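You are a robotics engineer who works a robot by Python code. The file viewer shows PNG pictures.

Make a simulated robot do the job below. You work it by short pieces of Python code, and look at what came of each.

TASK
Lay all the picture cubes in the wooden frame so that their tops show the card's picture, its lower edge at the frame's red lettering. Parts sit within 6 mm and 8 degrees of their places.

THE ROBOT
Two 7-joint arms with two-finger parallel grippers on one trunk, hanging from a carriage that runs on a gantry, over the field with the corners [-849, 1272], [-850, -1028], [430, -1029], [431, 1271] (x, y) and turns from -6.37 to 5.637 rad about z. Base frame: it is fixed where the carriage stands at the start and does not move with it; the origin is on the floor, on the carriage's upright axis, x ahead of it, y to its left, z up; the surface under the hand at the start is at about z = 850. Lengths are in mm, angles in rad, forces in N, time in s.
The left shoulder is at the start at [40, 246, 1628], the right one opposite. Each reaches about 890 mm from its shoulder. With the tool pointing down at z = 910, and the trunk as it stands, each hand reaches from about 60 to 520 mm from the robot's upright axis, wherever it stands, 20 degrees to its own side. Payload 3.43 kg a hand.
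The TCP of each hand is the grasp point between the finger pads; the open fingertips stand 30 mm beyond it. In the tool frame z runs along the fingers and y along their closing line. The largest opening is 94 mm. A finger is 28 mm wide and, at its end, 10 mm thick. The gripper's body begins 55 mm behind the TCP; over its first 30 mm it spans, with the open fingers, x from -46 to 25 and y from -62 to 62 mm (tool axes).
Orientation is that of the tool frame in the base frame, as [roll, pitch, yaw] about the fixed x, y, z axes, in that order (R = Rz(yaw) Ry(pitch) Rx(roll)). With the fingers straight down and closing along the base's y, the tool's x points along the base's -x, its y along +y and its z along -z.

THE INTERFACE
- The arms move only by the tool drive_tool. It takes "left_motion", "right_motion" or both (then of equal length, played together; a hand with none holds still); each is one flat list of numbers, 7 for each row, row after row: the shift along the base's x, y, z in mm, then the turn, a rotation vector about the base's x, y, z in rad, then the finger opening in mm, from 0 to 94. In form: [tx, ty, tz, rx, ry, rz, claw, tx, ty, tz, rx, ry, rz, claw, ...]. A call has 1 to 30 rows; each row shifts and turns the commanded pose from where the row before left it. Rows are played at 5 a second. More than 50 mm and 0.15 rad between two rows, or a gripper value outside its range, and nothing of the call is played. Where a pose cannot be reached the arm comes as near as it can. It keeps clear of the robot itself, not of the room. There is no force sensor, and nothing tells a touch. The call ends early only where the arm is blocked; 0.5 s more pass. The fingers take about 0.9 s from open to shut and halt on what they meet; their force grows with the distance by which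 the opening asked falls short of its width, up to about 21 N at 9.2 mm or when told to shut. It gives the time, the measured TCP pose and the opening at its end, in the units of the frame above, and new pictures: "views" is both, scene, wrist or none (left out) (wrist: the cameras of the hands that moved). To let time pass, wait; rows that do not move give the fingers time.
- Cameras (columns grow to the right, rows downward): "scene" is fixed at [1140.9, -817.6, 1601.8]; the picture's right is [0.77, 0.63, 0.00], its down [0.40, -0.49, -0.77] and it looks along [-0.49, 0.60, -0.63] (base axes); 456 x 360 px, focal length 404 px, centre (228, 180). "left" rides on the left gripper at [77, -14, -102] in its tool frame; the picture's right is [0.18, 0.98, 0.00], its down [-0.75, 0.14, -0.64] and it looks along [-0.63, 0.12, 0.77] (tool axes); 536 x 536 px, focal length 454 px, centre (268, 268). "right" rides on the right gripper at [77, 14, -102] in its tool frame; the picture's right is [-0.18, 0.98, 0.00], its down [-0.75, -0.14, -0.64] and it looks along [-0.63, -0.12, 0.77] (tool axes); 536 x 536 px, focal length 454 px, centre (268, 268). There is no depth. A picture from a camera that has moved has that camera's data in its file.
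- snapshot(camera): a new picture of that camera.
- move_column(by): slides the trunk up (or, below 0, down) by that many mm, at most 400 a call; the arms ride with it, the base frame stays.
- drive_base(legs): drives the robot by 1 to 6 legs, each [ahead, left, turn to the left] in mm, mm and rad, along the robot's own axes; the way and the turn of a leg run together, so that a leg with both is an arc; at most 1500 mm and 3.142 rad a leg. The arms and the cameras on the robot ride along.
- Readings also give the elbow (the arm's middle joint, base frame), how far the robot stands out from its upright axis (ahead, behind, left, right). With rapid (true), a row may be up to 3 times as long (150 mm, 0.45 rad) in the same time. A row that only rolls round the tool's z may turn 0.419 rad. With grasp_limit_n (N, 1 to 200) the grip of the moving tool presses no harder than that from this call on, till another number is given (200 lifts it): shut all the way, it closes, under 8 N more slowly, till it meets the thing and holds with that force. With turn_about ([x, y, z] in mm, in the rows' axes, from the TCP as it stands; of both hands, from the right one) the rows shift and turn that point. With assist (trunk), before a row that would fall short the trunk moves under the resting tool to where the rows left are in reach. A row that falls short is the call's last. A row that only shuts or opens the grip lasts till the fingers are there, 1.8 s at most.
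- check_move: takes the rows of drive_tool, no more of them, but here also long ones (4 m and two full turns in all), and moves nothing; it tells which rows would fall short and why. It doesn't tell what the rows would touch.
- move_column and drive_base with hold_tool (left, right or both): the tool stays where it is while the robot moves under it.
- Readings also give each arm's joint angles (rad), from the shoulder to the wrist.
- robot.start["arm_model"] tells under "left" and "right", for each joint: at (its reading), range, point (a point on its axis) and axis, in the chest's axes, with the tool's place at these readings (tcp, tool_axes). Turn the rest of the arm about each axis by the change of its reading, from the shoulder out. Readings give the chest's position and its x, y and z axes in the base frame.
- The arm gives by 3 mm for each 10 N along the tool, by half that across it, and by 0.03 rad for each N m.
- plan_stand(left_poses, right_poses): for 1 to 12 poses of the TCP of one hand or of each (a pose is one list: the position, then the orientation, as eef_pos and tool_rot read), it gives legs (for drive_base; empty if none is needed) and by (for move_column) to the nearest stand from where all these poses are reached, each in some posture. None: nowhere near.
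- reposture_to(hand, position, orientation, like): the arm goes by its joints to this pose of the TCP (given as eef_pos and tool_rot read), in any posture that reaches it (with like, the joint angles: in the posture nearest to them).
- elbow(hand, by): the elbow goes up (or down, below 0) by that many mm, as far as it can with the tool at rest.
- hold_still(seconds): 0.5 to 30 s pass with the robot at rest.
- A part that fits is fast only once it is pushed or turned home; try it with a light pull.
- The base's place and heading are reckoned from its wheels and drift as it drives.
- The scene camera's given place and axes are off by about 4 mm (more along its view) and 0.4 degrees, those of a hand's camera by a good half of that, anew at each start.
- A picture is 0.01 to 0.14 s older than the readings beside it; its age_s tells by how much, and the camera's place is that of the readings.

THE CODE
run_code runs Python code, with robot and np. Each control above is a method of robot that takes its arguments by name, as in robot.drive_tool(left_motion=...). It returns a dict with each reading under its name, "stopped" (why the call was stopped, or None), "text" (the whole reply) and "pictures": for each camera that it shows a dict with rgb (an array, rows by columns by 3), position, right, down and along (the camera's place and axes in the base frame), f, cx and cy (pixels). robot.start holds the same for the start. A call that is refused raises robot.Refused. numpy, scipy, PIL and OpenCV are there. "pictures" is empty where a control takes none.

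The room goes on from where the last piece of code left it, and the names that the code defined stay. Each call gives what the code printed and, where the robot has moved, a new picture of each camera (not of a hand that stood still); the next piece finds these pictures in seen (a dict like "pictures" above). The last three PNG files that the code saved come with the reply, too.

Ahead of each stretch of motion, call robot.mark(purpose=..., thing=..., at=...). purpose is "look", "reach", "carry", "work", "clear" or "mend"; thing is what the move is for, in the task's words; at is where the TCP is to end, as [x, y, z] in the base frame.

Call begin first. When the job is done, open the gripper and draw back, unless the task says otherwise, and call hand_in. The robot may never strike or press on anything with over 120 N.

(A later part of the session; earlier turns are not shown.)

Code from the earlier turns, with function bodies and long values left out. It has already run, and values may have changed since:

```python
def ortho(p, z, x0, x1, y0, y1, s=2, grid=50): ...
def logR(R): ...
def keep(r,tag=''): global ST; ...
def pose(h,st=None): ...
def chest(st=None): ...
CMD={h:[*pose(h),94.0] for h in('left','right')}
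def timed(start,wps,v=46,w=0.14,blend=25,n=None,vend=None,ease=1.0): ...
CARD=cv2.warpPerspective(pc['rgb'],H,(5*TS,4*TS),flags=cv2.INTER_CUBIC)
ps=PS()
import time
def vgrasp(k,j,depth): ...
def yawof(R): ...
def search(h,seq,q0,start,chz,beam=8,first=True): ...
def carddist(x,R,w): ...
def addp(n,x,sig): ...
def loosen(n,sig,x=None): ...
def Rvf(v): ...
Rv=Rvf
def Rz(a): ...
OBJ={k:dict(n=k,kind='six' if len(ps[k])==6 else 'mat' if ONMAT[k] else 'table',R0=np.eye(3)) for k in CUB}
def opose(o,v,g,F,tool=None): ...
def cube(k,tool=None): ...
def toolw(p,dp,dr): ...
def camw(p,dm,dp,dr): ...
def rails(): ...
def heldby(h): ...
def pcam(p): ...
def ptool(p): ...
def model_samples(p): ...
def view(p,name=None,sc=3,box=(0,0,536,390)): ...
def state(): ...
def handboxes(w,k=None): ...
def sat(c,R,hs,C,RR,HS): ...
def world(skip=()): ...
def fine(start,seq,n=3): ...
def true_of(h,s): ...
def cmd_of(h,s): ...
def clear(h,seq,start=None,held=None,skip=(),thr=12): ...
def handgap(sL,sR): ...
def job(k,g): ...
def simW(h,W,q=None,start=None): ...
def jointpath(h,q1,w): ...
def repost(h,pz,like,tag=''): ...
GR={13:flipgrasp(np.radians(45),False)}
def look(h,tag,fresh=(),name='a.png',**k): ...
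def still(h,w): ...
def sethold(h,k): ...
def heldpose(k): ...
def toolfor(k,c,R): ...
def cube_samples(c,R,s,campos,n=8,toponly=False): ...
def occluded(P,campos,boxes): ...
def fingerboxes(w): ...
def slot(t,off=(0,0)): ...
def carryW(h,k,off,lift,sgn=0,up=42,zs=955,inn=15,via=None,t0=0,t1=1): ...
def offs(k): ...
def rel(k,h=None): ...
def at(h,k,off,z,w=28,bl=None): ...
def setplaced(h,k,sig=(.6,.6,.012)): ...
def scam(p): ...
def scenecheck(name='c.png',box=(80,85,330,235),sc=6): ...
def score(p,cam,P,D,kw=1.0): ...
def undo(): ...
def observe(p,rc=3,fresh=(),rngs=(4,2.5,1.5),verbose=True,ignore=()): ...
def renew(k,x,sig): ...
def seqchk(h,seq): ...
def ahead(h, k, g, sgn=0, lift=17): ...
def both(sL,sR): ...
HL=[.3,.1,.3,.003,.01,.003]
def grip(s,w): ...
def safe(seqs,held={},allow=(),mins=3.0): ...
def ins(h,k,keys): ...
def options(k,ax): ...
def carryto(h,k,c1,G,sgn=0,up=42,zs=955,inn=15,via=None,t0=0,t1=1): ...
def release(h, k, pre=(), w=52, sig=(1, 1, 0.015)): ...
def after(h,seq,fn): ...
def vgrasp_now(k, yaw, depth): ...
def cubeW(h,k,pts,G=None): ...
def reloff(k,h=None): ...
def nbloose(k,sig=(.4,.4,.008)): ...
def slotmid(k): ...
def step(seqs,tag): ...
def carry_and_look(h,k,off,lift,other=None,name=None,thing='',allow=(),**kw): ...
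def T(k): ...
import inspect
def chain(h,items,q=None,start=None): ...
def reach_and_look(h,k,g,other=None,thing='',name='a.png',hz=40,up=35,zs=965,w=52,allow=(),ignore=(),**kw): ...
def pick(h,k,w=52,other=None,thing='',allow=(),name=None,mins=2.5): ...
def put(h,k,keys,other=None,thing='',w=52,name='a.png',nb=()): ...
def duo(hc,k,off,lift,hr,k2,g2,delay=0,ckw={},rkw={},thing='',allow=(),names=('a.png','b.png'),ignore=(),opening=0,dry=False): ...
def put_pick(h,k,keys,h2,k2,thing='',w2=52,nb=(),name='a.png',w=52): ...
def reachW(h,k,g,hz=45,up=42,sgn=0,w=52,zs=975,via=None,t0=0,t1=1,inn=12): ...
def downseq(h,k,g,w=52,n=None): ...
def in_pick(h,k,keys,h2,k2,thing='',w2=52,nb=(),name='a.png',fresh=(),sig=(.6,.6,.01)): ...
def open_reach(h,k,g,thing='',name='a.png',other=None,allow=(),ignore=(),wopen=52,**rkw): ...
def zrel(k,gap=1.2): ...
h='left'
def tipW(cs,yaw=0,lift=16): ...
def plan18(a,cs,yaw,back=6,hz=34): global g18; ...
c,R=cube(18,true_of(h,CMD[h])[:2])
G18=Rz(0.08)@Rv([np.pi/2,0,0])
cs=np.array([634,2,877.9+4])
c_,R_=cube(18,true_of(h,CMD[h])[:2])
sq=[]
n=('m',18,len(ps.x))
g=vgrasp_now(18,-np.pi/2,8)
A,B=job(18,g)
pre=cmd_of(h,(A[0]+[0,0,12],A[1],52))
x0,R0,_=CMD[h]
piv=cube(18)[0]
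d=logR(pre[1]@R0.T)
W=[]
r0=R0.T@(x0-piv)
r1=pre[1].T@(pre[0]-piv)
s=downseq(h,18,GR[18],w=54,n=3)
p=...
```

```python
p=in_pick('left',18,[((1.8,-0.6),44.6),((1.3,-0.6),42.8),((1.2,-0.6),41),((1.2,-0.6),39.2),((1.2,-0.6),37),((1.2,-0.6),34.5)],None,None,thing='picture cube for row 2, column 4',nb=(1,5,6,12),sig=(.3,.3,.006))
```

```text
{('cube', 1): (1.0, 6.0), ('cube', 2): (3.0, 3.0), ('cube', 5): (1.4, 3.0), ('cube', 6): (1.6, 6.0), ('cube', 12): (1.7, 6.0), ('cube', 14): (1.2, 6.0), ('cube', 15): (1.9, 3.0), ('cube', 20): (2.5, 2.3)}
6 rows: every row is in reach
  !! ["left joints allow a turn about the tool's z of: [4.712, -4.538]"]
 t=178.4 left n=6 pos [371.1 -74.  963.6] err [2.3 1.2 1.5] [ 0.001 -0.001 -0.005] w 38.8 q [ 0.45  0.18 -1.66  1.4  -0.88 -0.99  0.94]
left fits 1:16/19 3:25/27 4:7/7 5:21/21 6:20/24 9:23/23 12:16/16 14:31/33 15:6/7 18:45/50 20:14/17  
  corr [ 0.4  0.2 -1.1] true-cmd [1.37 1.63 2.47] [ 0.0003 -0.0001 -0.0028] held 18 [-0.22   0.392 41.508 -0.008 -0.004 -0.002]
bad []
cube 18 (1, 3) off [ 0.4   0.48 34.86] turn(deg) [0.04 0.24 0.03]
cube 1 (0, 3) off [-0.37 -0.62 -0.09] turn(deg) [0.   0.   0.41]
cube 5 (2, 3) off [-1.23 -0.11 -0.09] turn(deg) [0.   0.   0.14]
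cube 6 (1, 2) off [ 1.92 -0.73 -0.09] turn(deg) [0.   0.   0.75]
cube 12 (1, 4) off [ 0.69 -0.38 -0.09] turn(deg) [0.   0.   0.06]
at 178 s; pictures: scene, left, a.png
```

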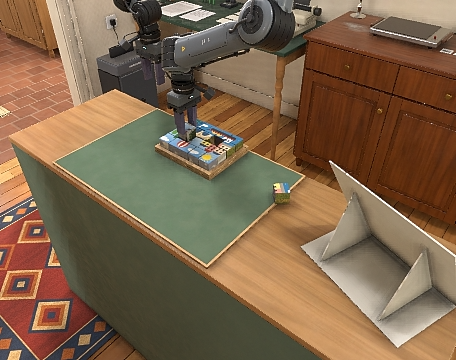

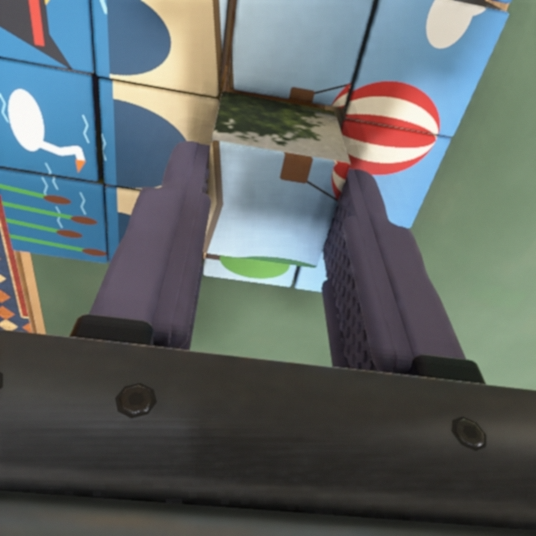

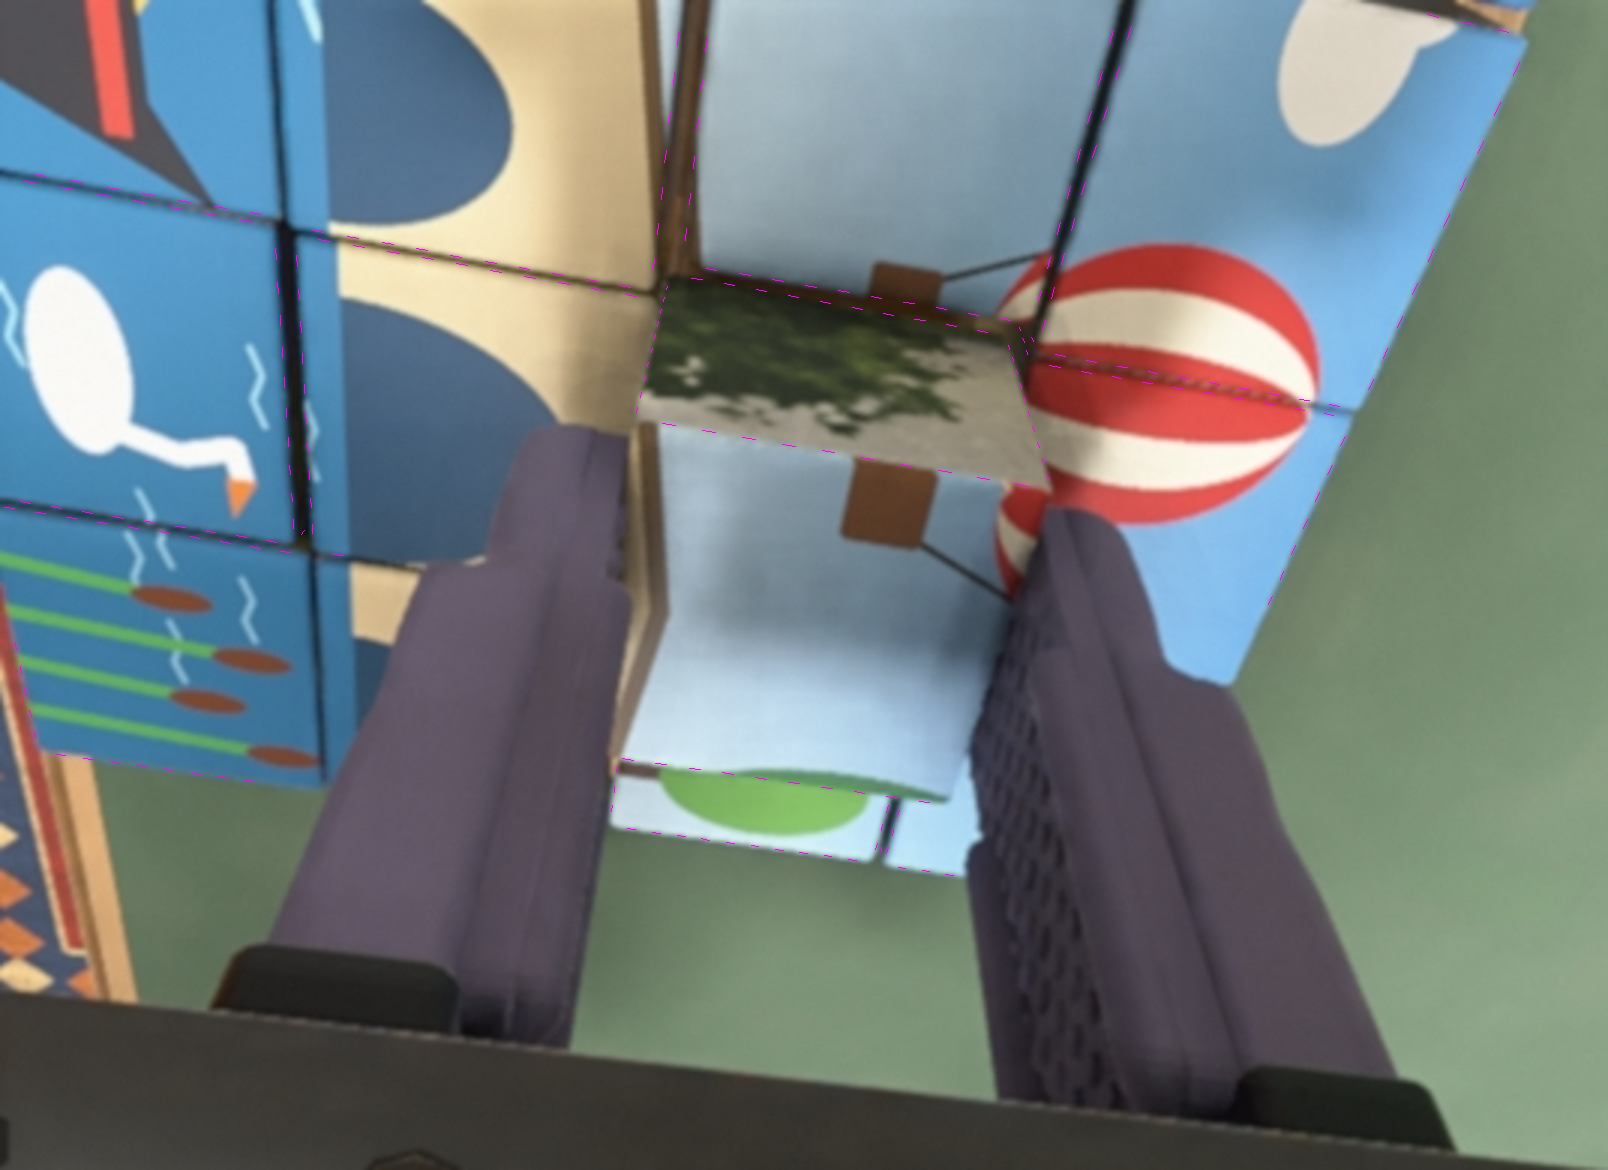

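```python
z=zrel(18); print(z)
p=put('left',18,[((0.8,0),30),((1.0,-0.3),22),((1.0,-0.3),15),((1.0,-0.3),z+1.2),((1.0,-0.3),z)],thing='picture cube for row 2, column 4',nb=(1,5,6,12),w=50)
s=search('left',[(19,None)],ST['left_joint angles'],pose('left'),chest(),beam=10,first=False)
for j in range(4): chain('left',[(19,j,0,0)])
```

```text
9.69242284830418
{('tip', 5): (1.5, 5.0), ('tip', 20): (4.0, 5.0), ('tip', 1): (1.0, 6.0), ('tip', 14): (4.9, 6.0)}
every row is in reach
  !! ["left joints allow a turn about the tool's z of: [4.712, -4.363]"]
 t=180.1 left n=6 pos [371.3 -76.  939. ] err [ 2.1 -0.   2.1] [ 0.001  0.003 -0.003] w 50.6 q [ 0.45  0.16 -1.71  1.3  -0.78 -0.93  0.86]
left fits 1:23/26 2:4/13 3:20/20 5:30/32 6:26/28 9:7/8 12:37/42 14:37/41 15:16/17 16:6/7 18:38/40 20:15/16 BAD [2]
  corr [ 0.2  0.  -0.1] true-cmd [1.54 0.83 1.83] [ 0.0011  0.0031 -0.0022]
bad [2]
cube 18 (1, 3) off [ 1.94 -0.79 -0.09] turn(deg) [0.   0.   0.01]
cube 1 (0, 3) off [-0.08 -0.37 -0.09] turn(deg) [ 0.    0.   -0.15]
cube 5 (2, 3) off [-1.18 -0.18 -0.09] turn(deg) [ 0.   0.  -0.3]
cube 6 (1, 2) off [ 1.68 -0.76 -0.09] turn(deg) [0.   0.   0.65]
cube 12 (1, 4) off [ 0.6  -0.31 -0.09] turn(deg) [0.   0.   0.11]
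    (19, ('v', 1), 'rows', -46, 46, 180, 8, 7, 0.34, 0.33)
19 0 44 90 19 10 m 0.0 2 0.0 2 el 270 321 [ 0.54  0.31 -2.    1.47 -0.59 -0.88 -0.6 ]
19 1 134 180 10 10 m 0.28 2 0.28 2 el 270 338 [ 0.43  0.36 -1.85  1.48 -0.55 -0.94  0.78]
19 2 -136 -90 10 10 m 0.55 4 0.64 3 el 270 358 [ 0.16  0.43 -1.5   1.49 -0.38 -1.04  1.89]
19 3 -46 0 19 10 m 0.55 4 0.11 6 el 270 349 [-0.12  0.39 -1.18  1.51 -0.06 -1.1   2.89]
at 180 s; pictures: scene, left, a.png
```

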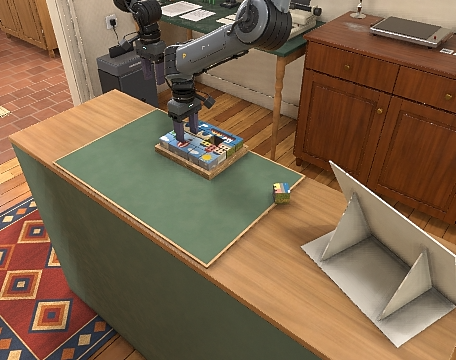

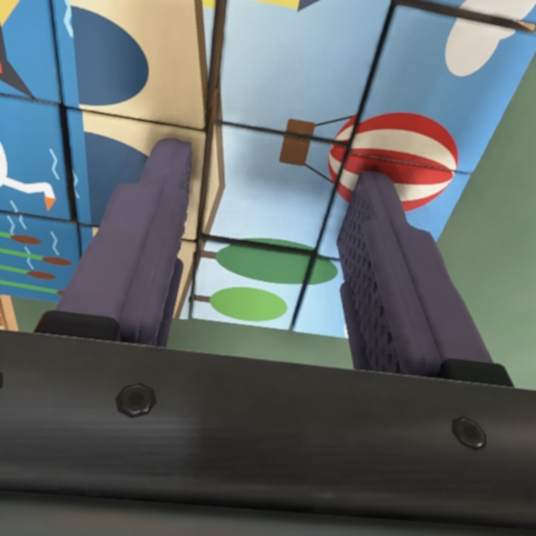

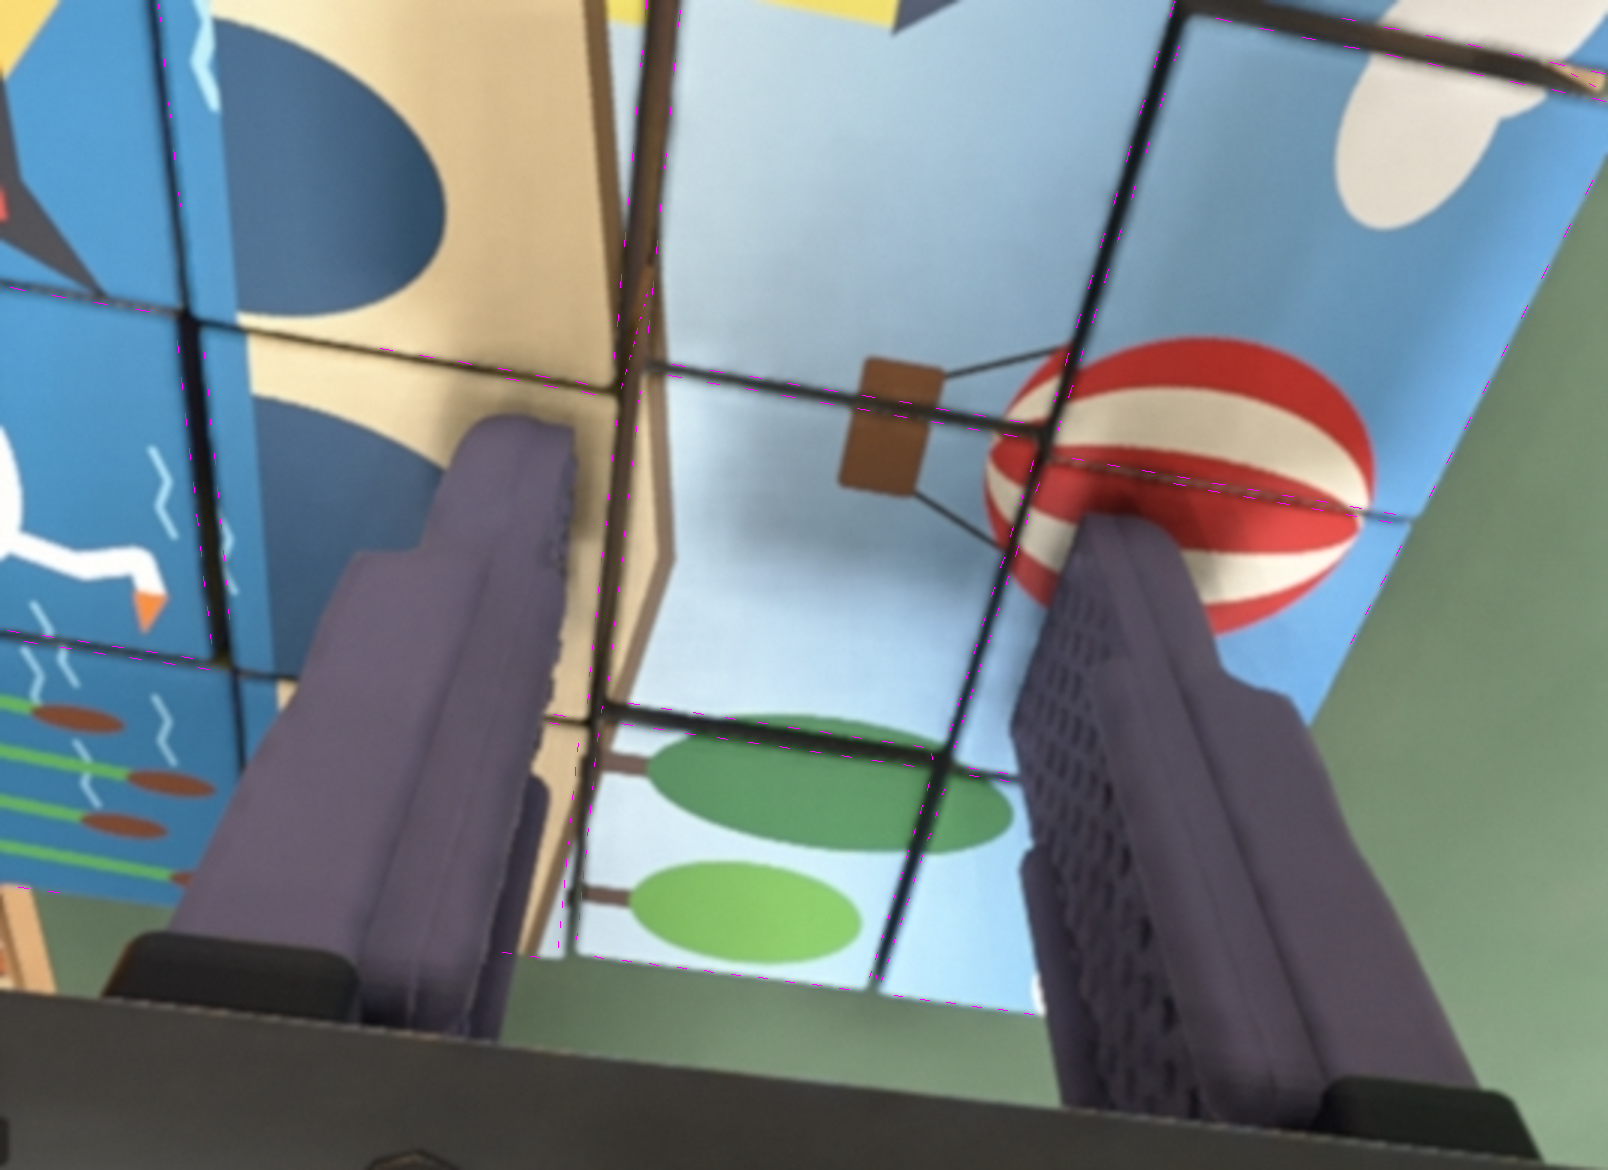

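```python
g=vgrasp(19,1,8); s=timed(CMD['left'],reachW('left',19,g,hz=36,up=20,zs=968),vend=14); print({k:v for k,v in clear('left',s,thr=60).items() if k[1]=='card'})
p=reach_and_look('left',19,g,thing='picture cube for row 3, column 2',hz=36,up=20,zs=968)
```

```text
{('cam', 'card'): (57.5, 11.0)}
left 11 {'tip-2': (11.5, 0.3), 'tip-5': (7.3, 0.3), 'tip-6': (8.5, 0.3), 'tip-12': (10.0, 0.3), 'tip-18': (6.9, 0.3), 'tip-20': (7.3, 0.3), 'tip-1': (6.8, 0.3), 'tip-14': (6.8, 0.3), 'tip-15': (10.0, 0.3)}
hands (99, 'wrist', 'body', 0.5)
11 rows: every row is in reach
  !! ["left joints allow a turn about the tool's z of: [2.793, -3.665]"]
 t=182.8 left n=11 pos [730.7 -82.2 956.6] err [3.3 1.1 2.4] [ 0.003  0.001 -0.   ] w 51.7 q [ 0.74  0.99 -2.18  1.72 -0.23 -0.56 -0.3 ]
left fits 19:61/70 M:6/6  
  corr [-1.4  0.3 -0.9] true-cmd [2.16 1.71 1.88] [ 0.0024  0.0003 -0.0004]
bad [] moved [ 0.1  0.  -0. ]
at 183 s; pictures: scene, left, a.png
```

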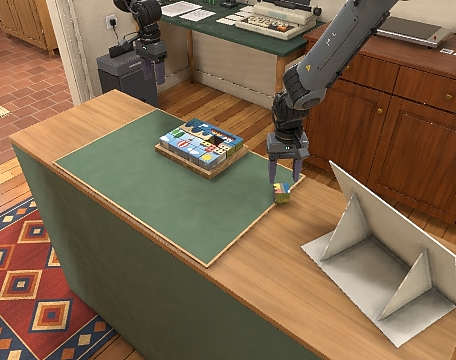

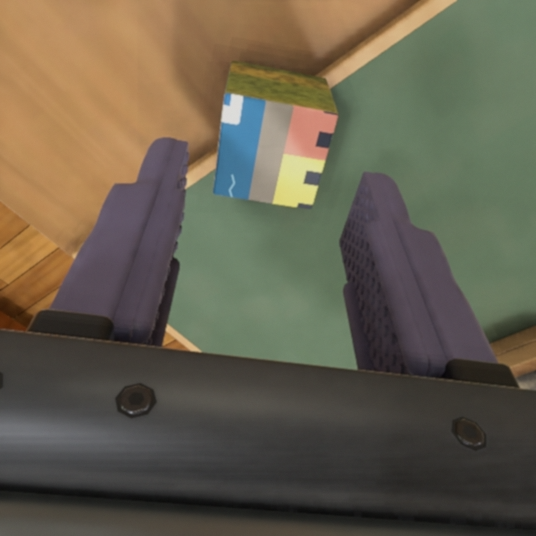

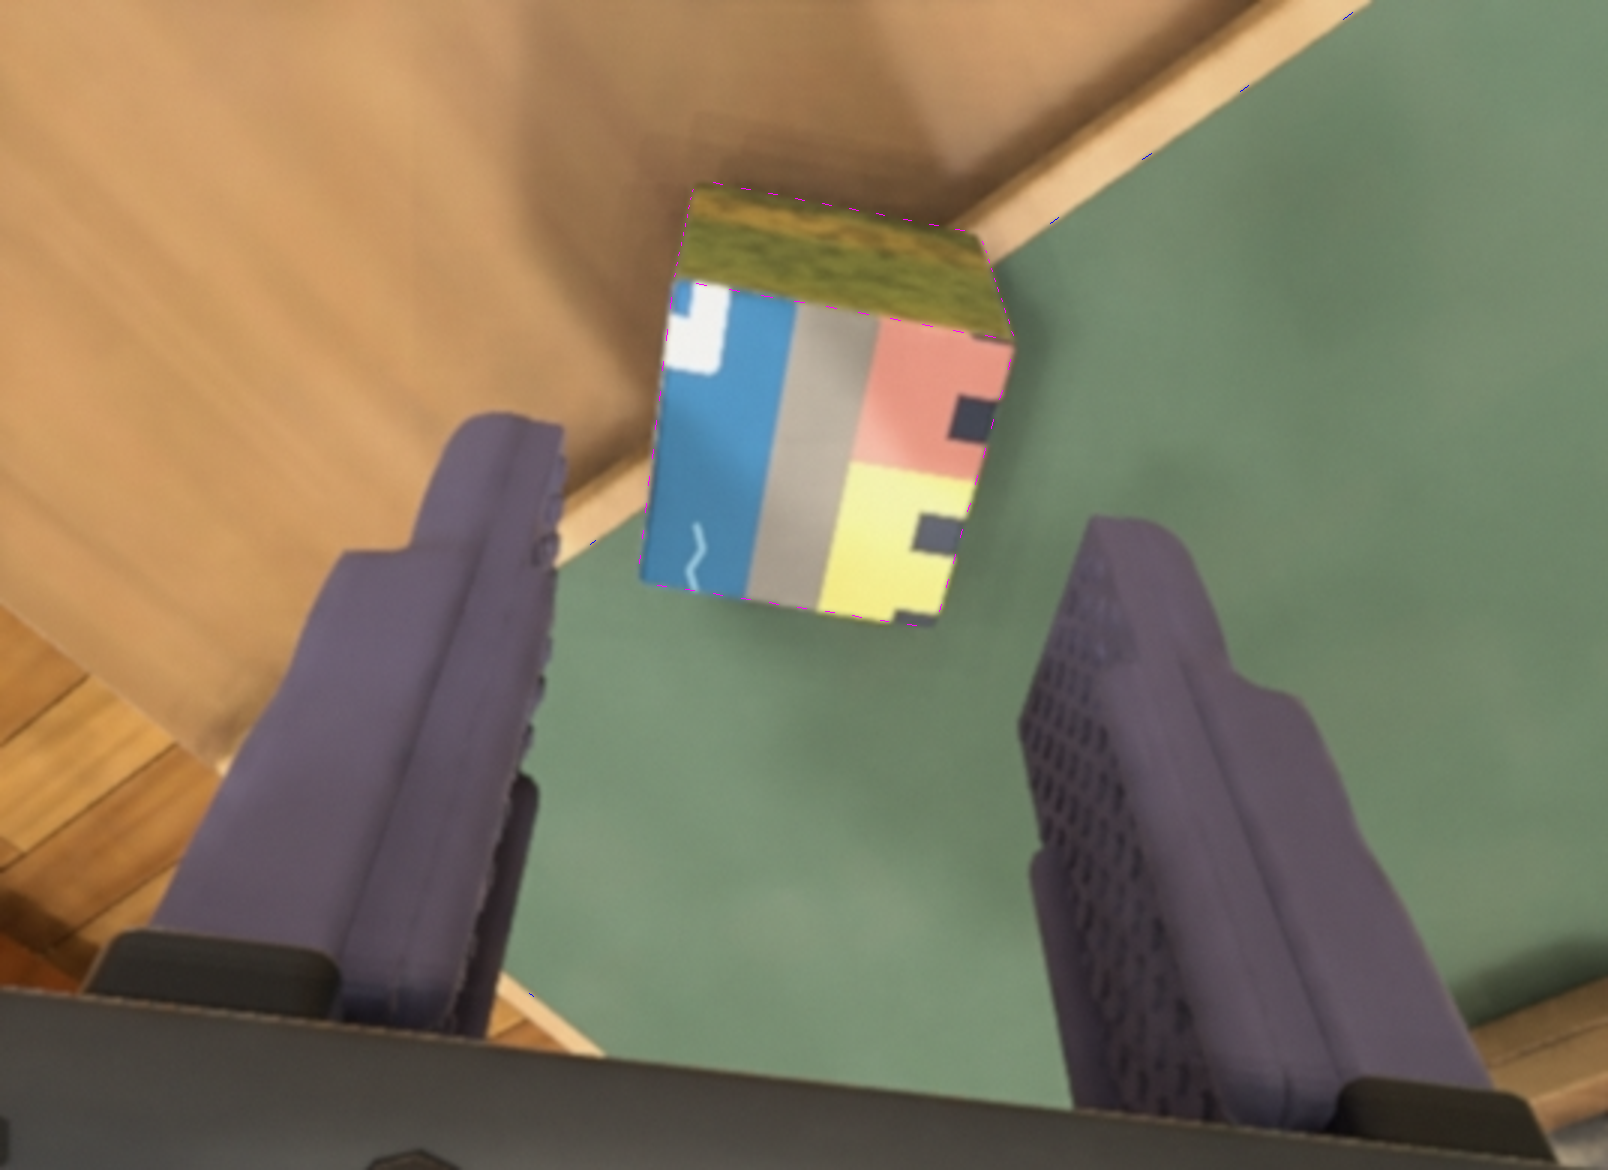

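```python
p=pick('left',19,thing='picture cube for row 3, column 2'); print(slotmid(19))
if p: p=carry_and_look('left',19,(-0.4,0.2),46,name='a.png',thing='picture cube for row 3, column 2',inn=8,zs=962,up=45)
```

```text
left 5 {'tip-19': (6.1, 5.0)}
hands (433, 'wrist', 'body', 0.5)
5 rows: every row is in reach
  !! ["left joints allow a turn about the tool's z of: [2.967, -5.585]"]
 t=184.7 left n=6 pos [729.5 -83.4 921.2] err [2.4 1.  3.1] [-0.001  0.001  0.003] w 39.2 q [ 0.67  0.9  -2.17  1.57 -0.18 -0.51 -0.3 ]
left fits 19:48/50  
  corr [0. 0. 0.] true-cmd [2.41 2.23 2.65] [-0.0014  0.0023  0.0003] held 19 [ 1.213 -0.049 42.165  0.004 -0.014  0.002]
bad [] w 39.2
[(-3.05, 2.15), (-1.5, 1.43)]
left 10 {'cube-mat': (8.1, 0.3), 'cube-4': (6.3, 10.0), 'cube-6': (6.3, 10.0), 'cube-7': (6.3, 10.0), 'cube-8': (6.3, 10.0), 'cube-10': (6.3, 10.0), 'cube-11': (6.3, 10.0), 'cube-13': (6.3, 10.0), 'cube-20': (6.3, 10.0)}
hands (171, 'wrist', 'body', 10.0)
10 rows: every row is in reach
  !! ["left joints allow a turn about the tool's z of: [4.712, -4.712]"]
 t=187.2 left n=10 pos [448.3 -33.8 976.5] err [1.4 1.3 2.8] [-0.     0.001 -0.002] w 39.2 q [ 0.36  0.43 -1.67  1.66 -0.74 -1.1   0.82]
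left fits 2:6/7 4:6/6 5:26/30 7:19/24 8:26/29 10:12/13 11:21/25 12:7/8 13:20/22 14:17/17 16:25/25 17:17/18 18:20/21 19:45/50 20:11/11 F:2/13 BAD ['F']
  corr [ 0.6 -0.5 -1. ] true-cmd [0.64 2.11 0.94] [-0.0015  0.0046 -0.0011] held 19 [ 1.131 -0.066 42.385  0.001 -0.012  0.001]
cube 19 (2, 1) off [-2.34  0.1  44.06] turn(deg) [-0.16  0.01 -0.02] [(-2.93, 2.14), (-1.41, 1.55)]
at 187 s; pictures: scene, left, a.png
```

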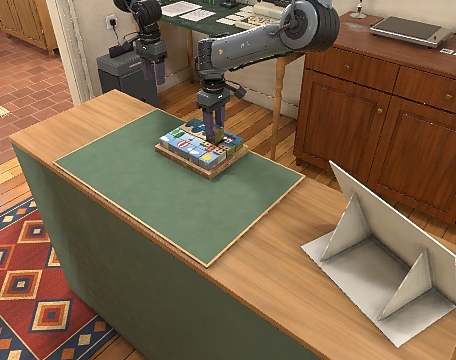

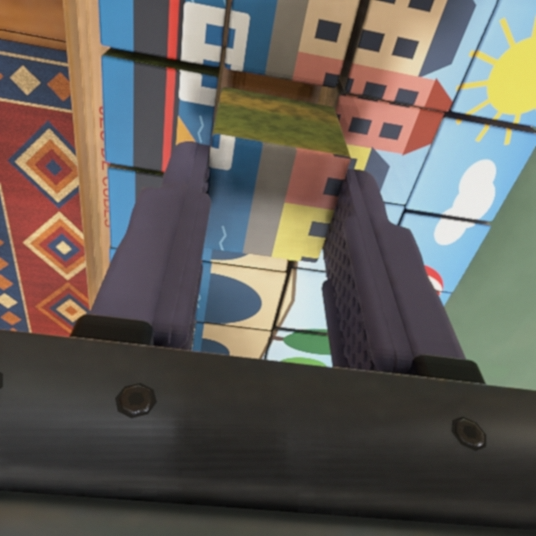

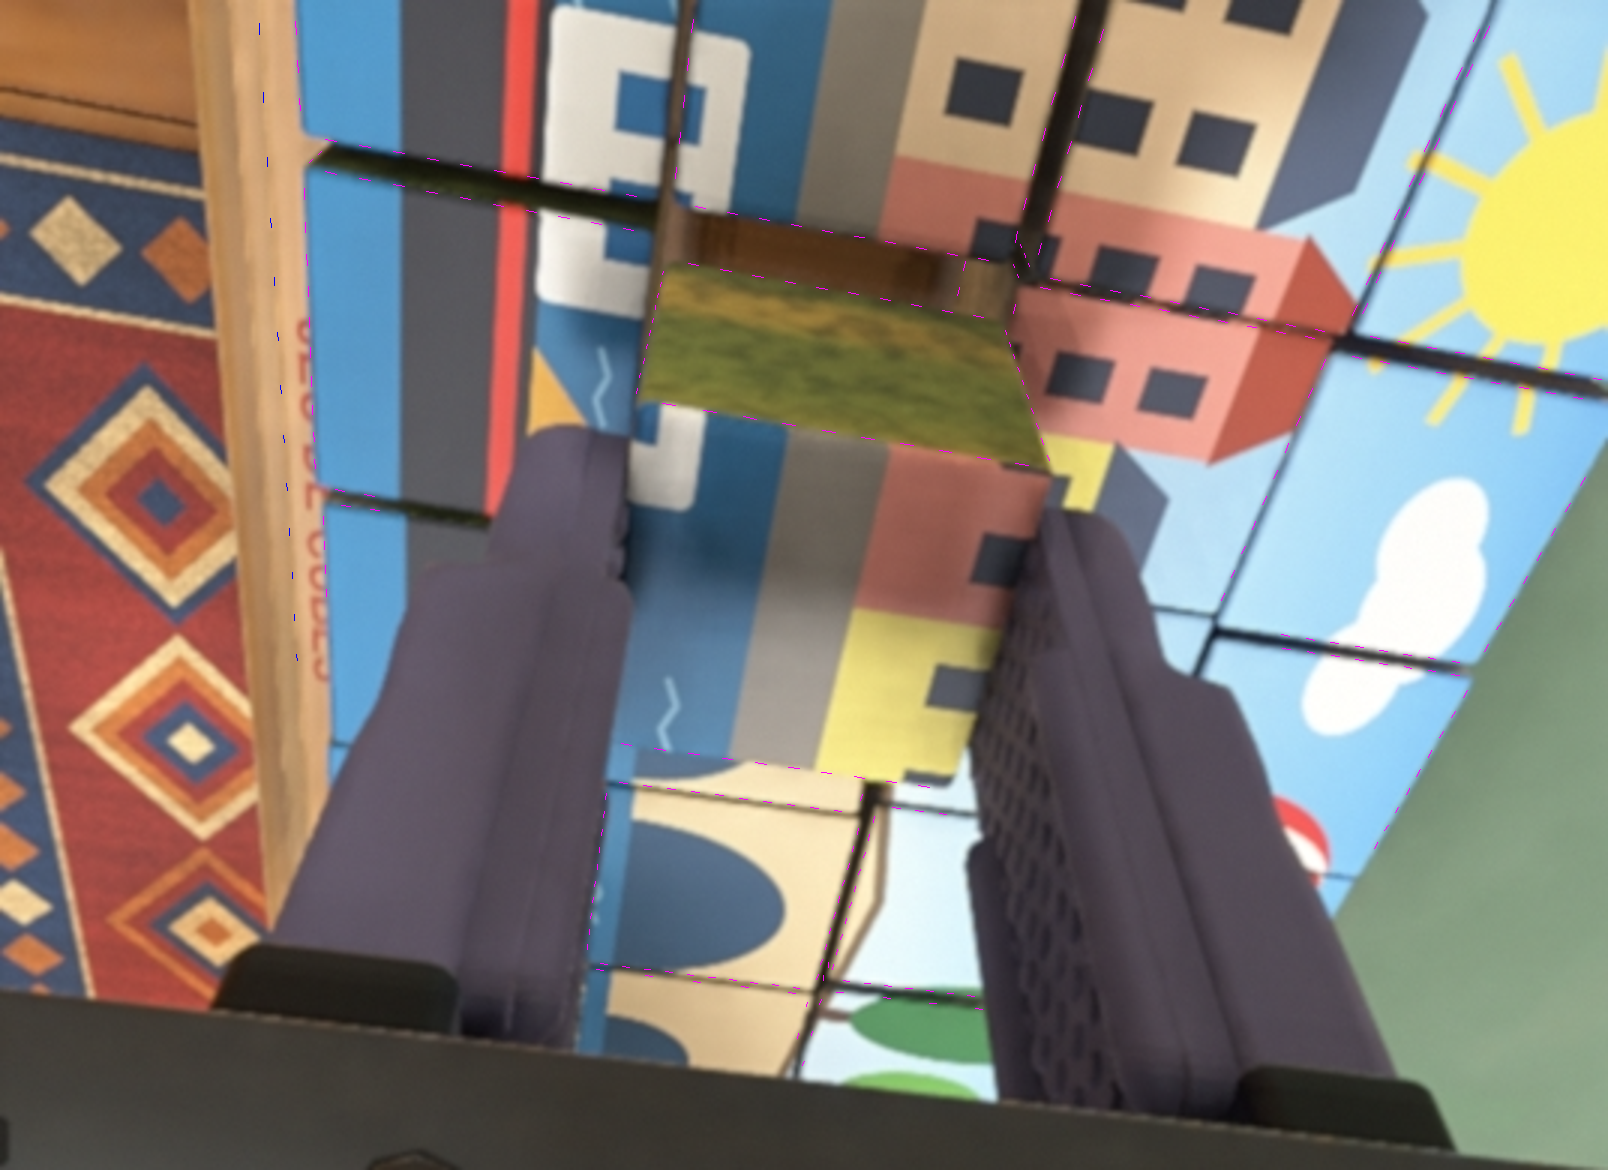

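```python
p=in_pick('left',19,[((-1.3,0.1),43.5),((-0.6,0.0),42.3),((-0.5,-0.1),40.3),((-0.5,-0.1),37.5),((-0.5,-0.1),33)],None,None,thing='picture cube for row 3, column 2',nb=(7,11,13,20),sig=(.3,.3,.006))
```

```text
{('cube', 4): (1.9, 2.3), ('cube', 6): (1.5, 3.0), ('cube', 7): (1.7, 5.0), ('cube', 10): (2.7, 5.0), ('cube', 11): (1.5, 5.0), ('cube', 13): (2.8, 5.0), ('cube', 20): (2.5, 2.3), ('cube', 8): (2.5, 5.0)}
5 rows: every row is in reach
  !! ["left joints allow a turn about the tool's z of: [4.712, -4.712]"]
 t=188.5 left n=5 pos [451.  -34.1 963.9] err [2.2 1.3 1.2] [ 0.002 -0.004 -0.   ] w 39.2 q [ 0.38  0.42 -1.7   1.62 -0.73 -1.06  0.83]
left fits 2:5/6 4:7/7 5:18/24 6:6/9 7:25/28 8:26/31 10:20/20 11:16/18 12:4/6 13:21/24 14:14/14 16:23/23 17:18/18 18:21/26 19:37/39 20:14/14 F:5/13 BAD ['F']
  corr [-0.1  0.1  0.6] true-cmd [1.22 0.37 1.88] [ 0.0009 -0.0039 -0.0018] held 19 [ 1.143 -0.003 42.308  0.004 -0.014  0.   ]
bad ['F']
cube 19 (2, 1) off [ 0.45 -1.79 34.04] turn(deg) [ 0.31 -0.39 -0.02]
cube 7 (3, 1) off [-1.02  0.61 -0.09] turn(deg) [ 0.    0.   -0.33]
cube 11 (1, 1) off [ 0.86 -0.46 -0.09] turn(deg) [ 0.    0.   -0.14]
cube 13 (2, 0) off [ 0.85  0.23 -0.09] turn(deg) [0.   0.   0.11]
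cube 20 (2, 2) off [-1.83  0.76 -0.09] turn(deg) [0.   0.   0.12]
at 189 s; pictures: scene, left, a.png
```

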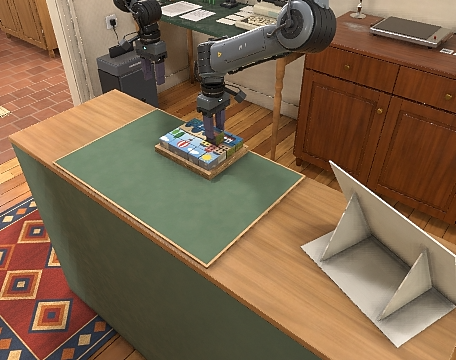

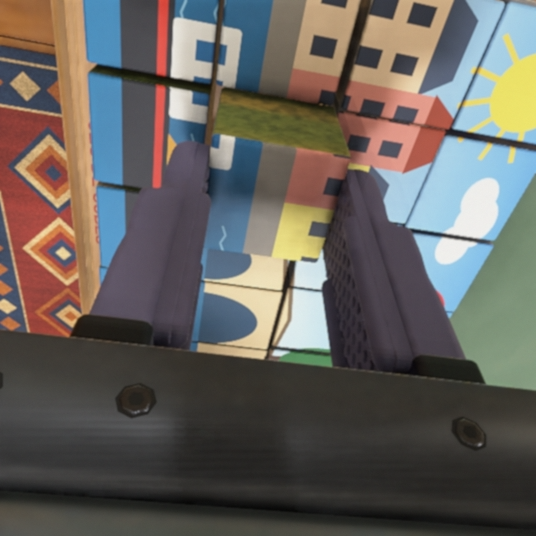

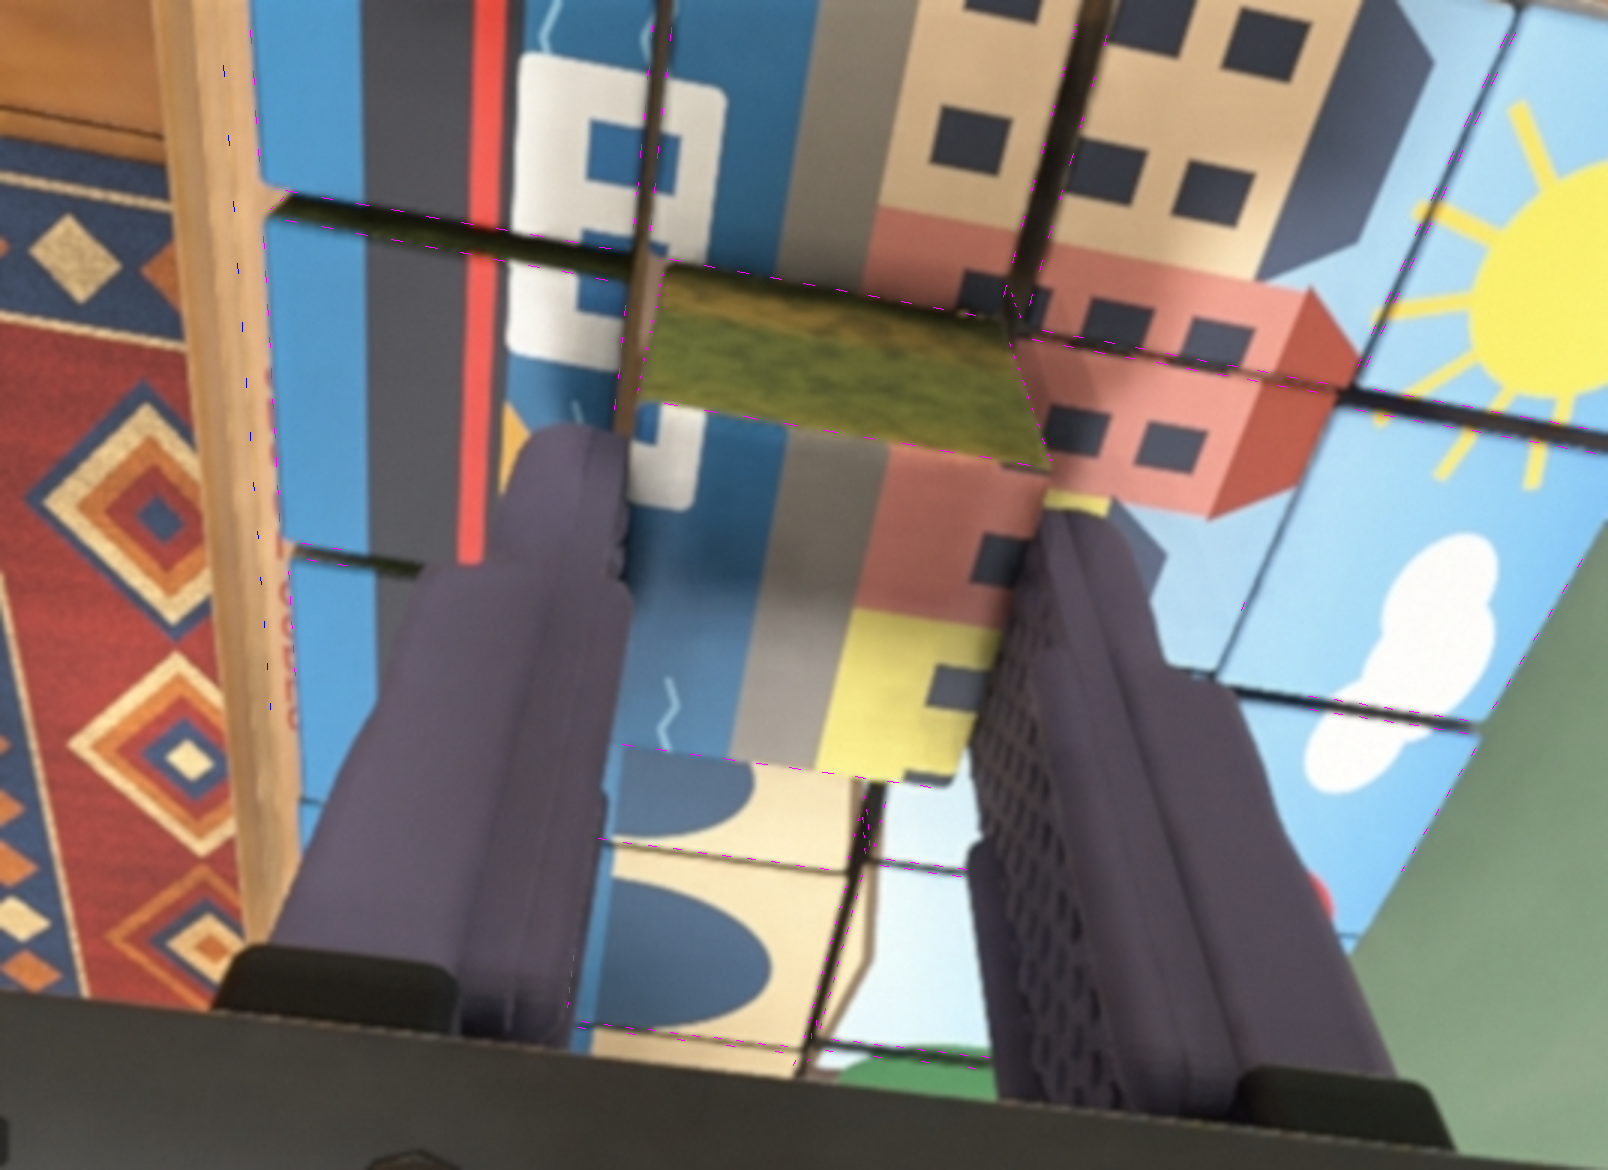

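```python
z=zrel(19); print(z)
p=put('left',19,[((0.1,-0.8),30),((-0.2,-0.2),22),((-0.3,-0.1),15),((-0.3,-0.1),z+1.2),((-0.3,-0.1),z)],thing='picture cube for row 3, column 2',nb=(7,11,13,20),w=50)
```

```text
8.892092430456248
{('tip', 7): (1.0, 5.3), ('tip', 11): (1.3, 6.0), ('tip', 6): (3.4, 6.0)}
every row is in reach
  !! ["left joints allow a turn about the tool's z of: [4.538, -4.538]"]
 t=190.2 left n=6 pos [449.9 -33.  938.9] err [1.6 0.5 1.4] [-0.001 -0.005 -0.001] w 49.9 q [ 0.39  0.39 -1.77  1.53 -0.6  -1.01  0.77]
left fits 5:7/8 6:17/20 7:19/21 8:24/31 10:21/22 11:25/30 13:25/26 14:10/10 16:10/10 17:10/10 18:8/10 19:32/44 20:33/36 F:4/10  
  corr [0.3 0.1 0.3] true-cmd [1.56 1.37 2.01] [ 0.0038 -0.003  -0.001 ]
bad []
cube 19 (2, 1) off [ 0.38  1.04 -0.09] turn(deg) [ 0.    0.   -0.01]
cube 7 (3, 1) off [-0.96  0.87 -0.09] turn(deg) [ 0.    0.   -0.27]
cube 11 (1, 1) off [ 0.86 -0.42 -0.09] turn(deg) [ 0.    0.   -0.16]
cube 13 (2, 0) off [ 0.69  0.29 -0.09] turn(deg) [0.   0.   0.17]
cube 20 (2, 2) off [-2.15  0.56 -0.09] turn(deg) [0.  0.  0.4]
at 190 s; pictures: scene, left, a.png
```

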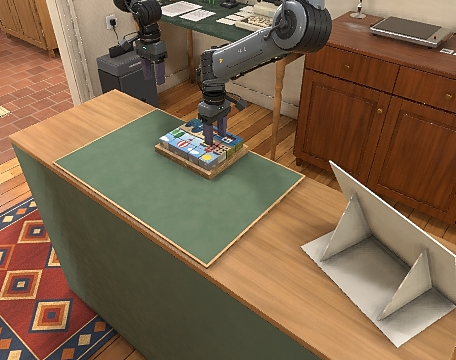

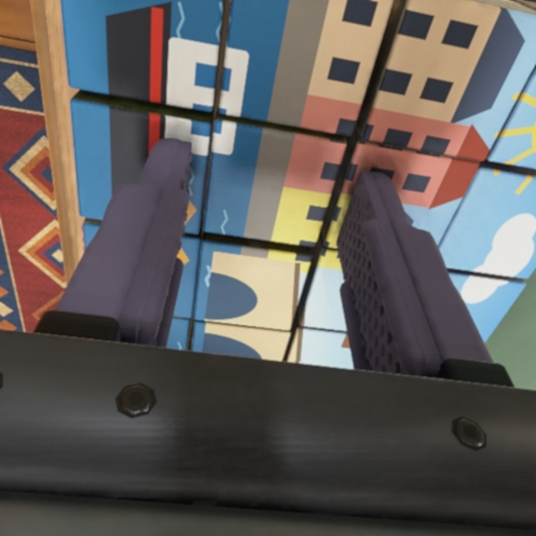

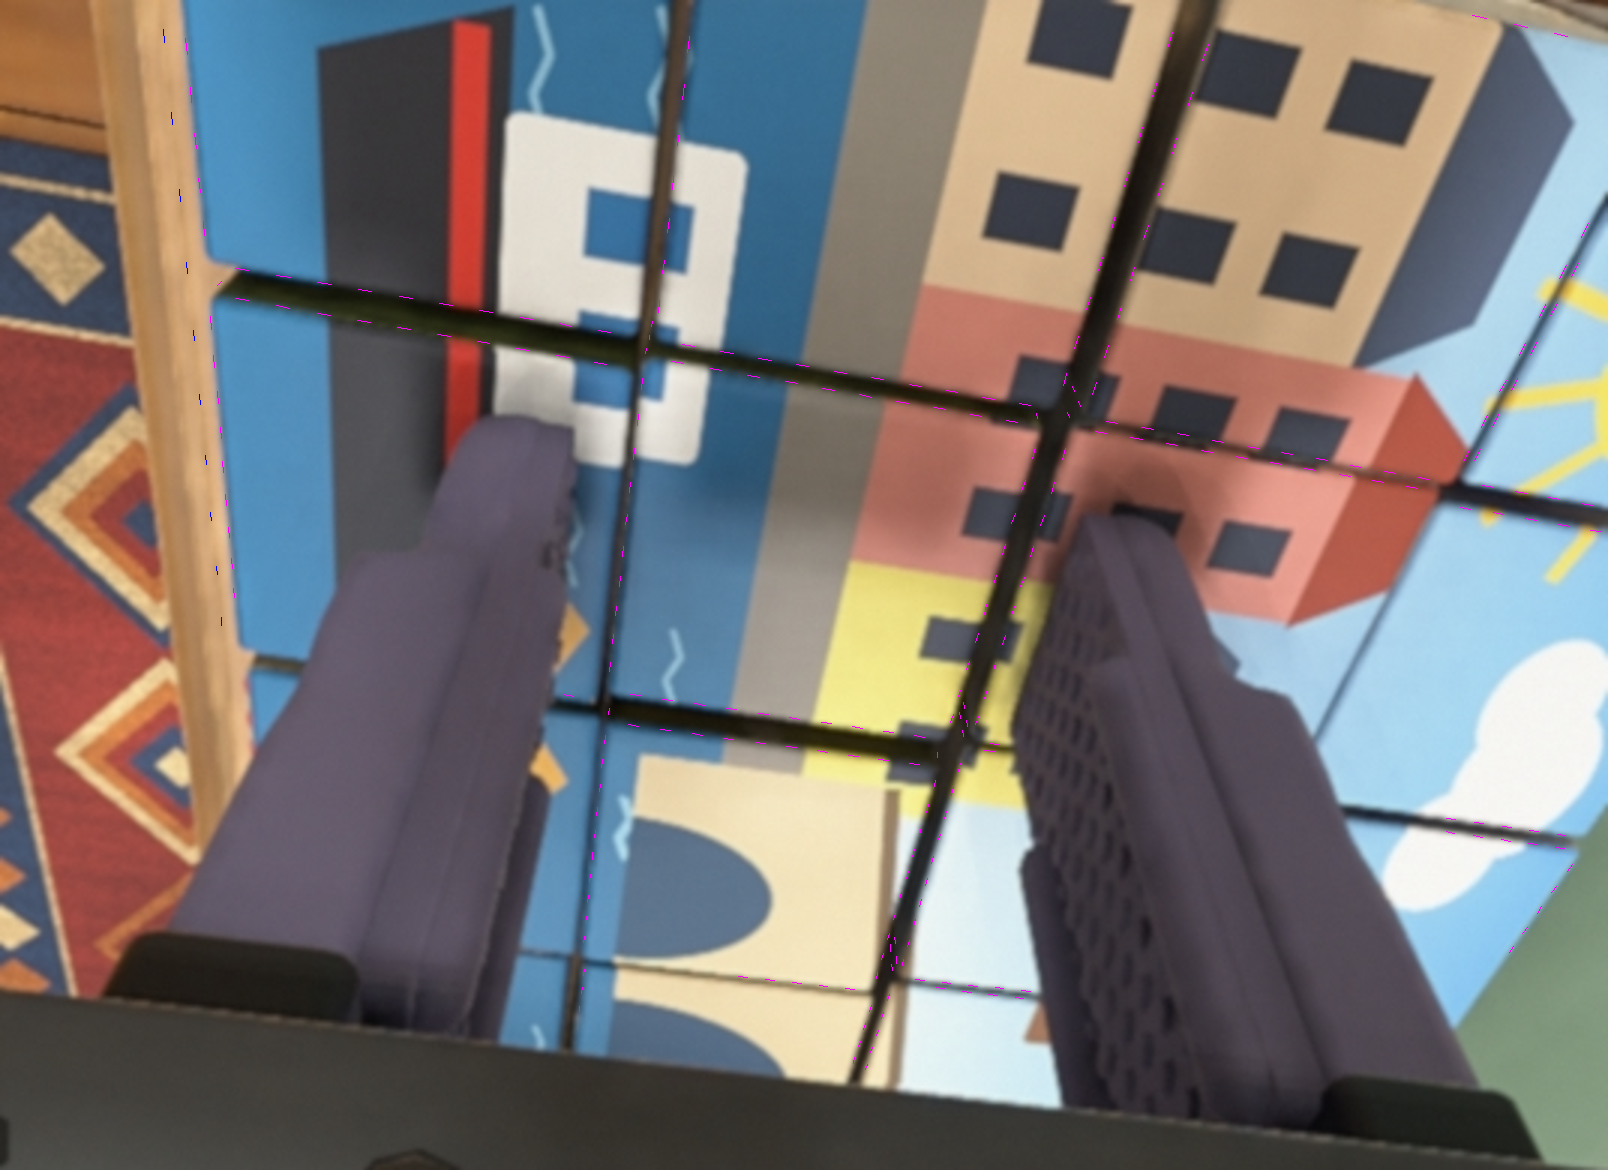

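```python
x,R,w=CMD['left']; s=timed(CMD['left'],[(x+[0,0,35],R,w,25),(np.array([535,-45,1110.]),R,90)])
if safe({'left':s},allow=[('tip',7),('tip',11)]):
    robot.mark(purpose='clear',thing='the finished picture in the frame',at=[535.,-45.,1110.])
    step({'left':s},'end'); time.sleep(.5); p=look('left','end',name='a.png')
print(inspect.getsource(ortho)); print(type(CARD),getattr(CARD,'shape',getattr(CARD,'size',None)))
```

```text
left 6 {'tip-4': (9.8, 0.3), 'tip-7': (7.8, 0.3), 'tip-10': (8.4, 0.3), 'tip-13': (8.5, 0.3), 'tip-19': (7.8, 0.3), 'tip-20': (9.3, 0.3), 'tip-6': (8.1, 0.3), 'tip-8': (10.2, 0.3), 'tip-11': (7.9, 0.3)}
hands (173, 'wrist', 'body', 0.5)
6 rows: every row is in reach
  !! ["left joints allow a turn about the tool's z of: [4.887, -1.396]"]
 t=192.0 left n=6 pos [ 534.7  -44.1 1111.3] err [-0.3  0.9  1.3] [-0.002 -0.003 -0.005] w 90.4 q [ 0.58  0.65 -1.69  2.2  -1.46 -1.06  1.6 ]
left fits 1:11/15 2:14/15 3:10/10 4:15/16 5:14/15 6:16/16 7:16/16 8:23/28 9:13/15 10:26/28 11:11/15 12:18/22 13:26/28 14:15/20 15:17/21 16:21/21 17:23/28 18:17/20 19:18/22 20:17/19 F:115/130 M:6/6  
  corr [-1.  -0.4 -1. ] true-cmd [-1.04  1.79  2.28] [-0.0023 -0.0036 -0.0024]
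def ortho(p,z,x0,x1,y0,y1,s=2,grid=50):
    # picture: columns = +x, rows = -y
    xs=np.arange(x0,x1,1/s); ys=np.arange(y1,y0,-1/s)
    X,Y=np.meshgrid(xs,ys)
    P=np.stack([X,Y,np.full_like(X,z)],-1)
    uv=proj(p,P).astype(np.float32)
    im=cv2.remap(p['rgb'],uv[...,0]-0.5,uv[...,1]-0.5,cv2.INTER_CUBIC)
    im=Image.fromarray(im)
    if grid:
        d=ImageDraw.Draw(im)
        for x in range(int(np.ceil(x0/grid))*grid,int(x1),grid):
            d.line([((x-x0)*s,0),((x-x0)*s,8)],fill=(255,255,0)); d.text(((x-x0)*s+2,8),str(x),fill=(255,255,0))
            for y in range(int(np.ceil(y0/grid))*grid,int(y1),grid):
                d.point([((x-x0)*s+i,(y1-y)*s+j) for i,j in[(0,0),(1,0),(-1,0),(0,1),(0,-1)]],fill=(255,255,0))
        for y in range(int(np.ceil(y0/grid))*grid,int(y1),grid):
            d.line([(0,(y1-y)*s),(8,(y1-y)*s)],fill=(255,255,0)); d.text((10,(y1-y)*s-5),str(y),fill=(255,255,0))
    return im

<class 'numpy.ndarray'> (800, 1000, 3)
at 192 s; pictures: scene, left, a.png
```

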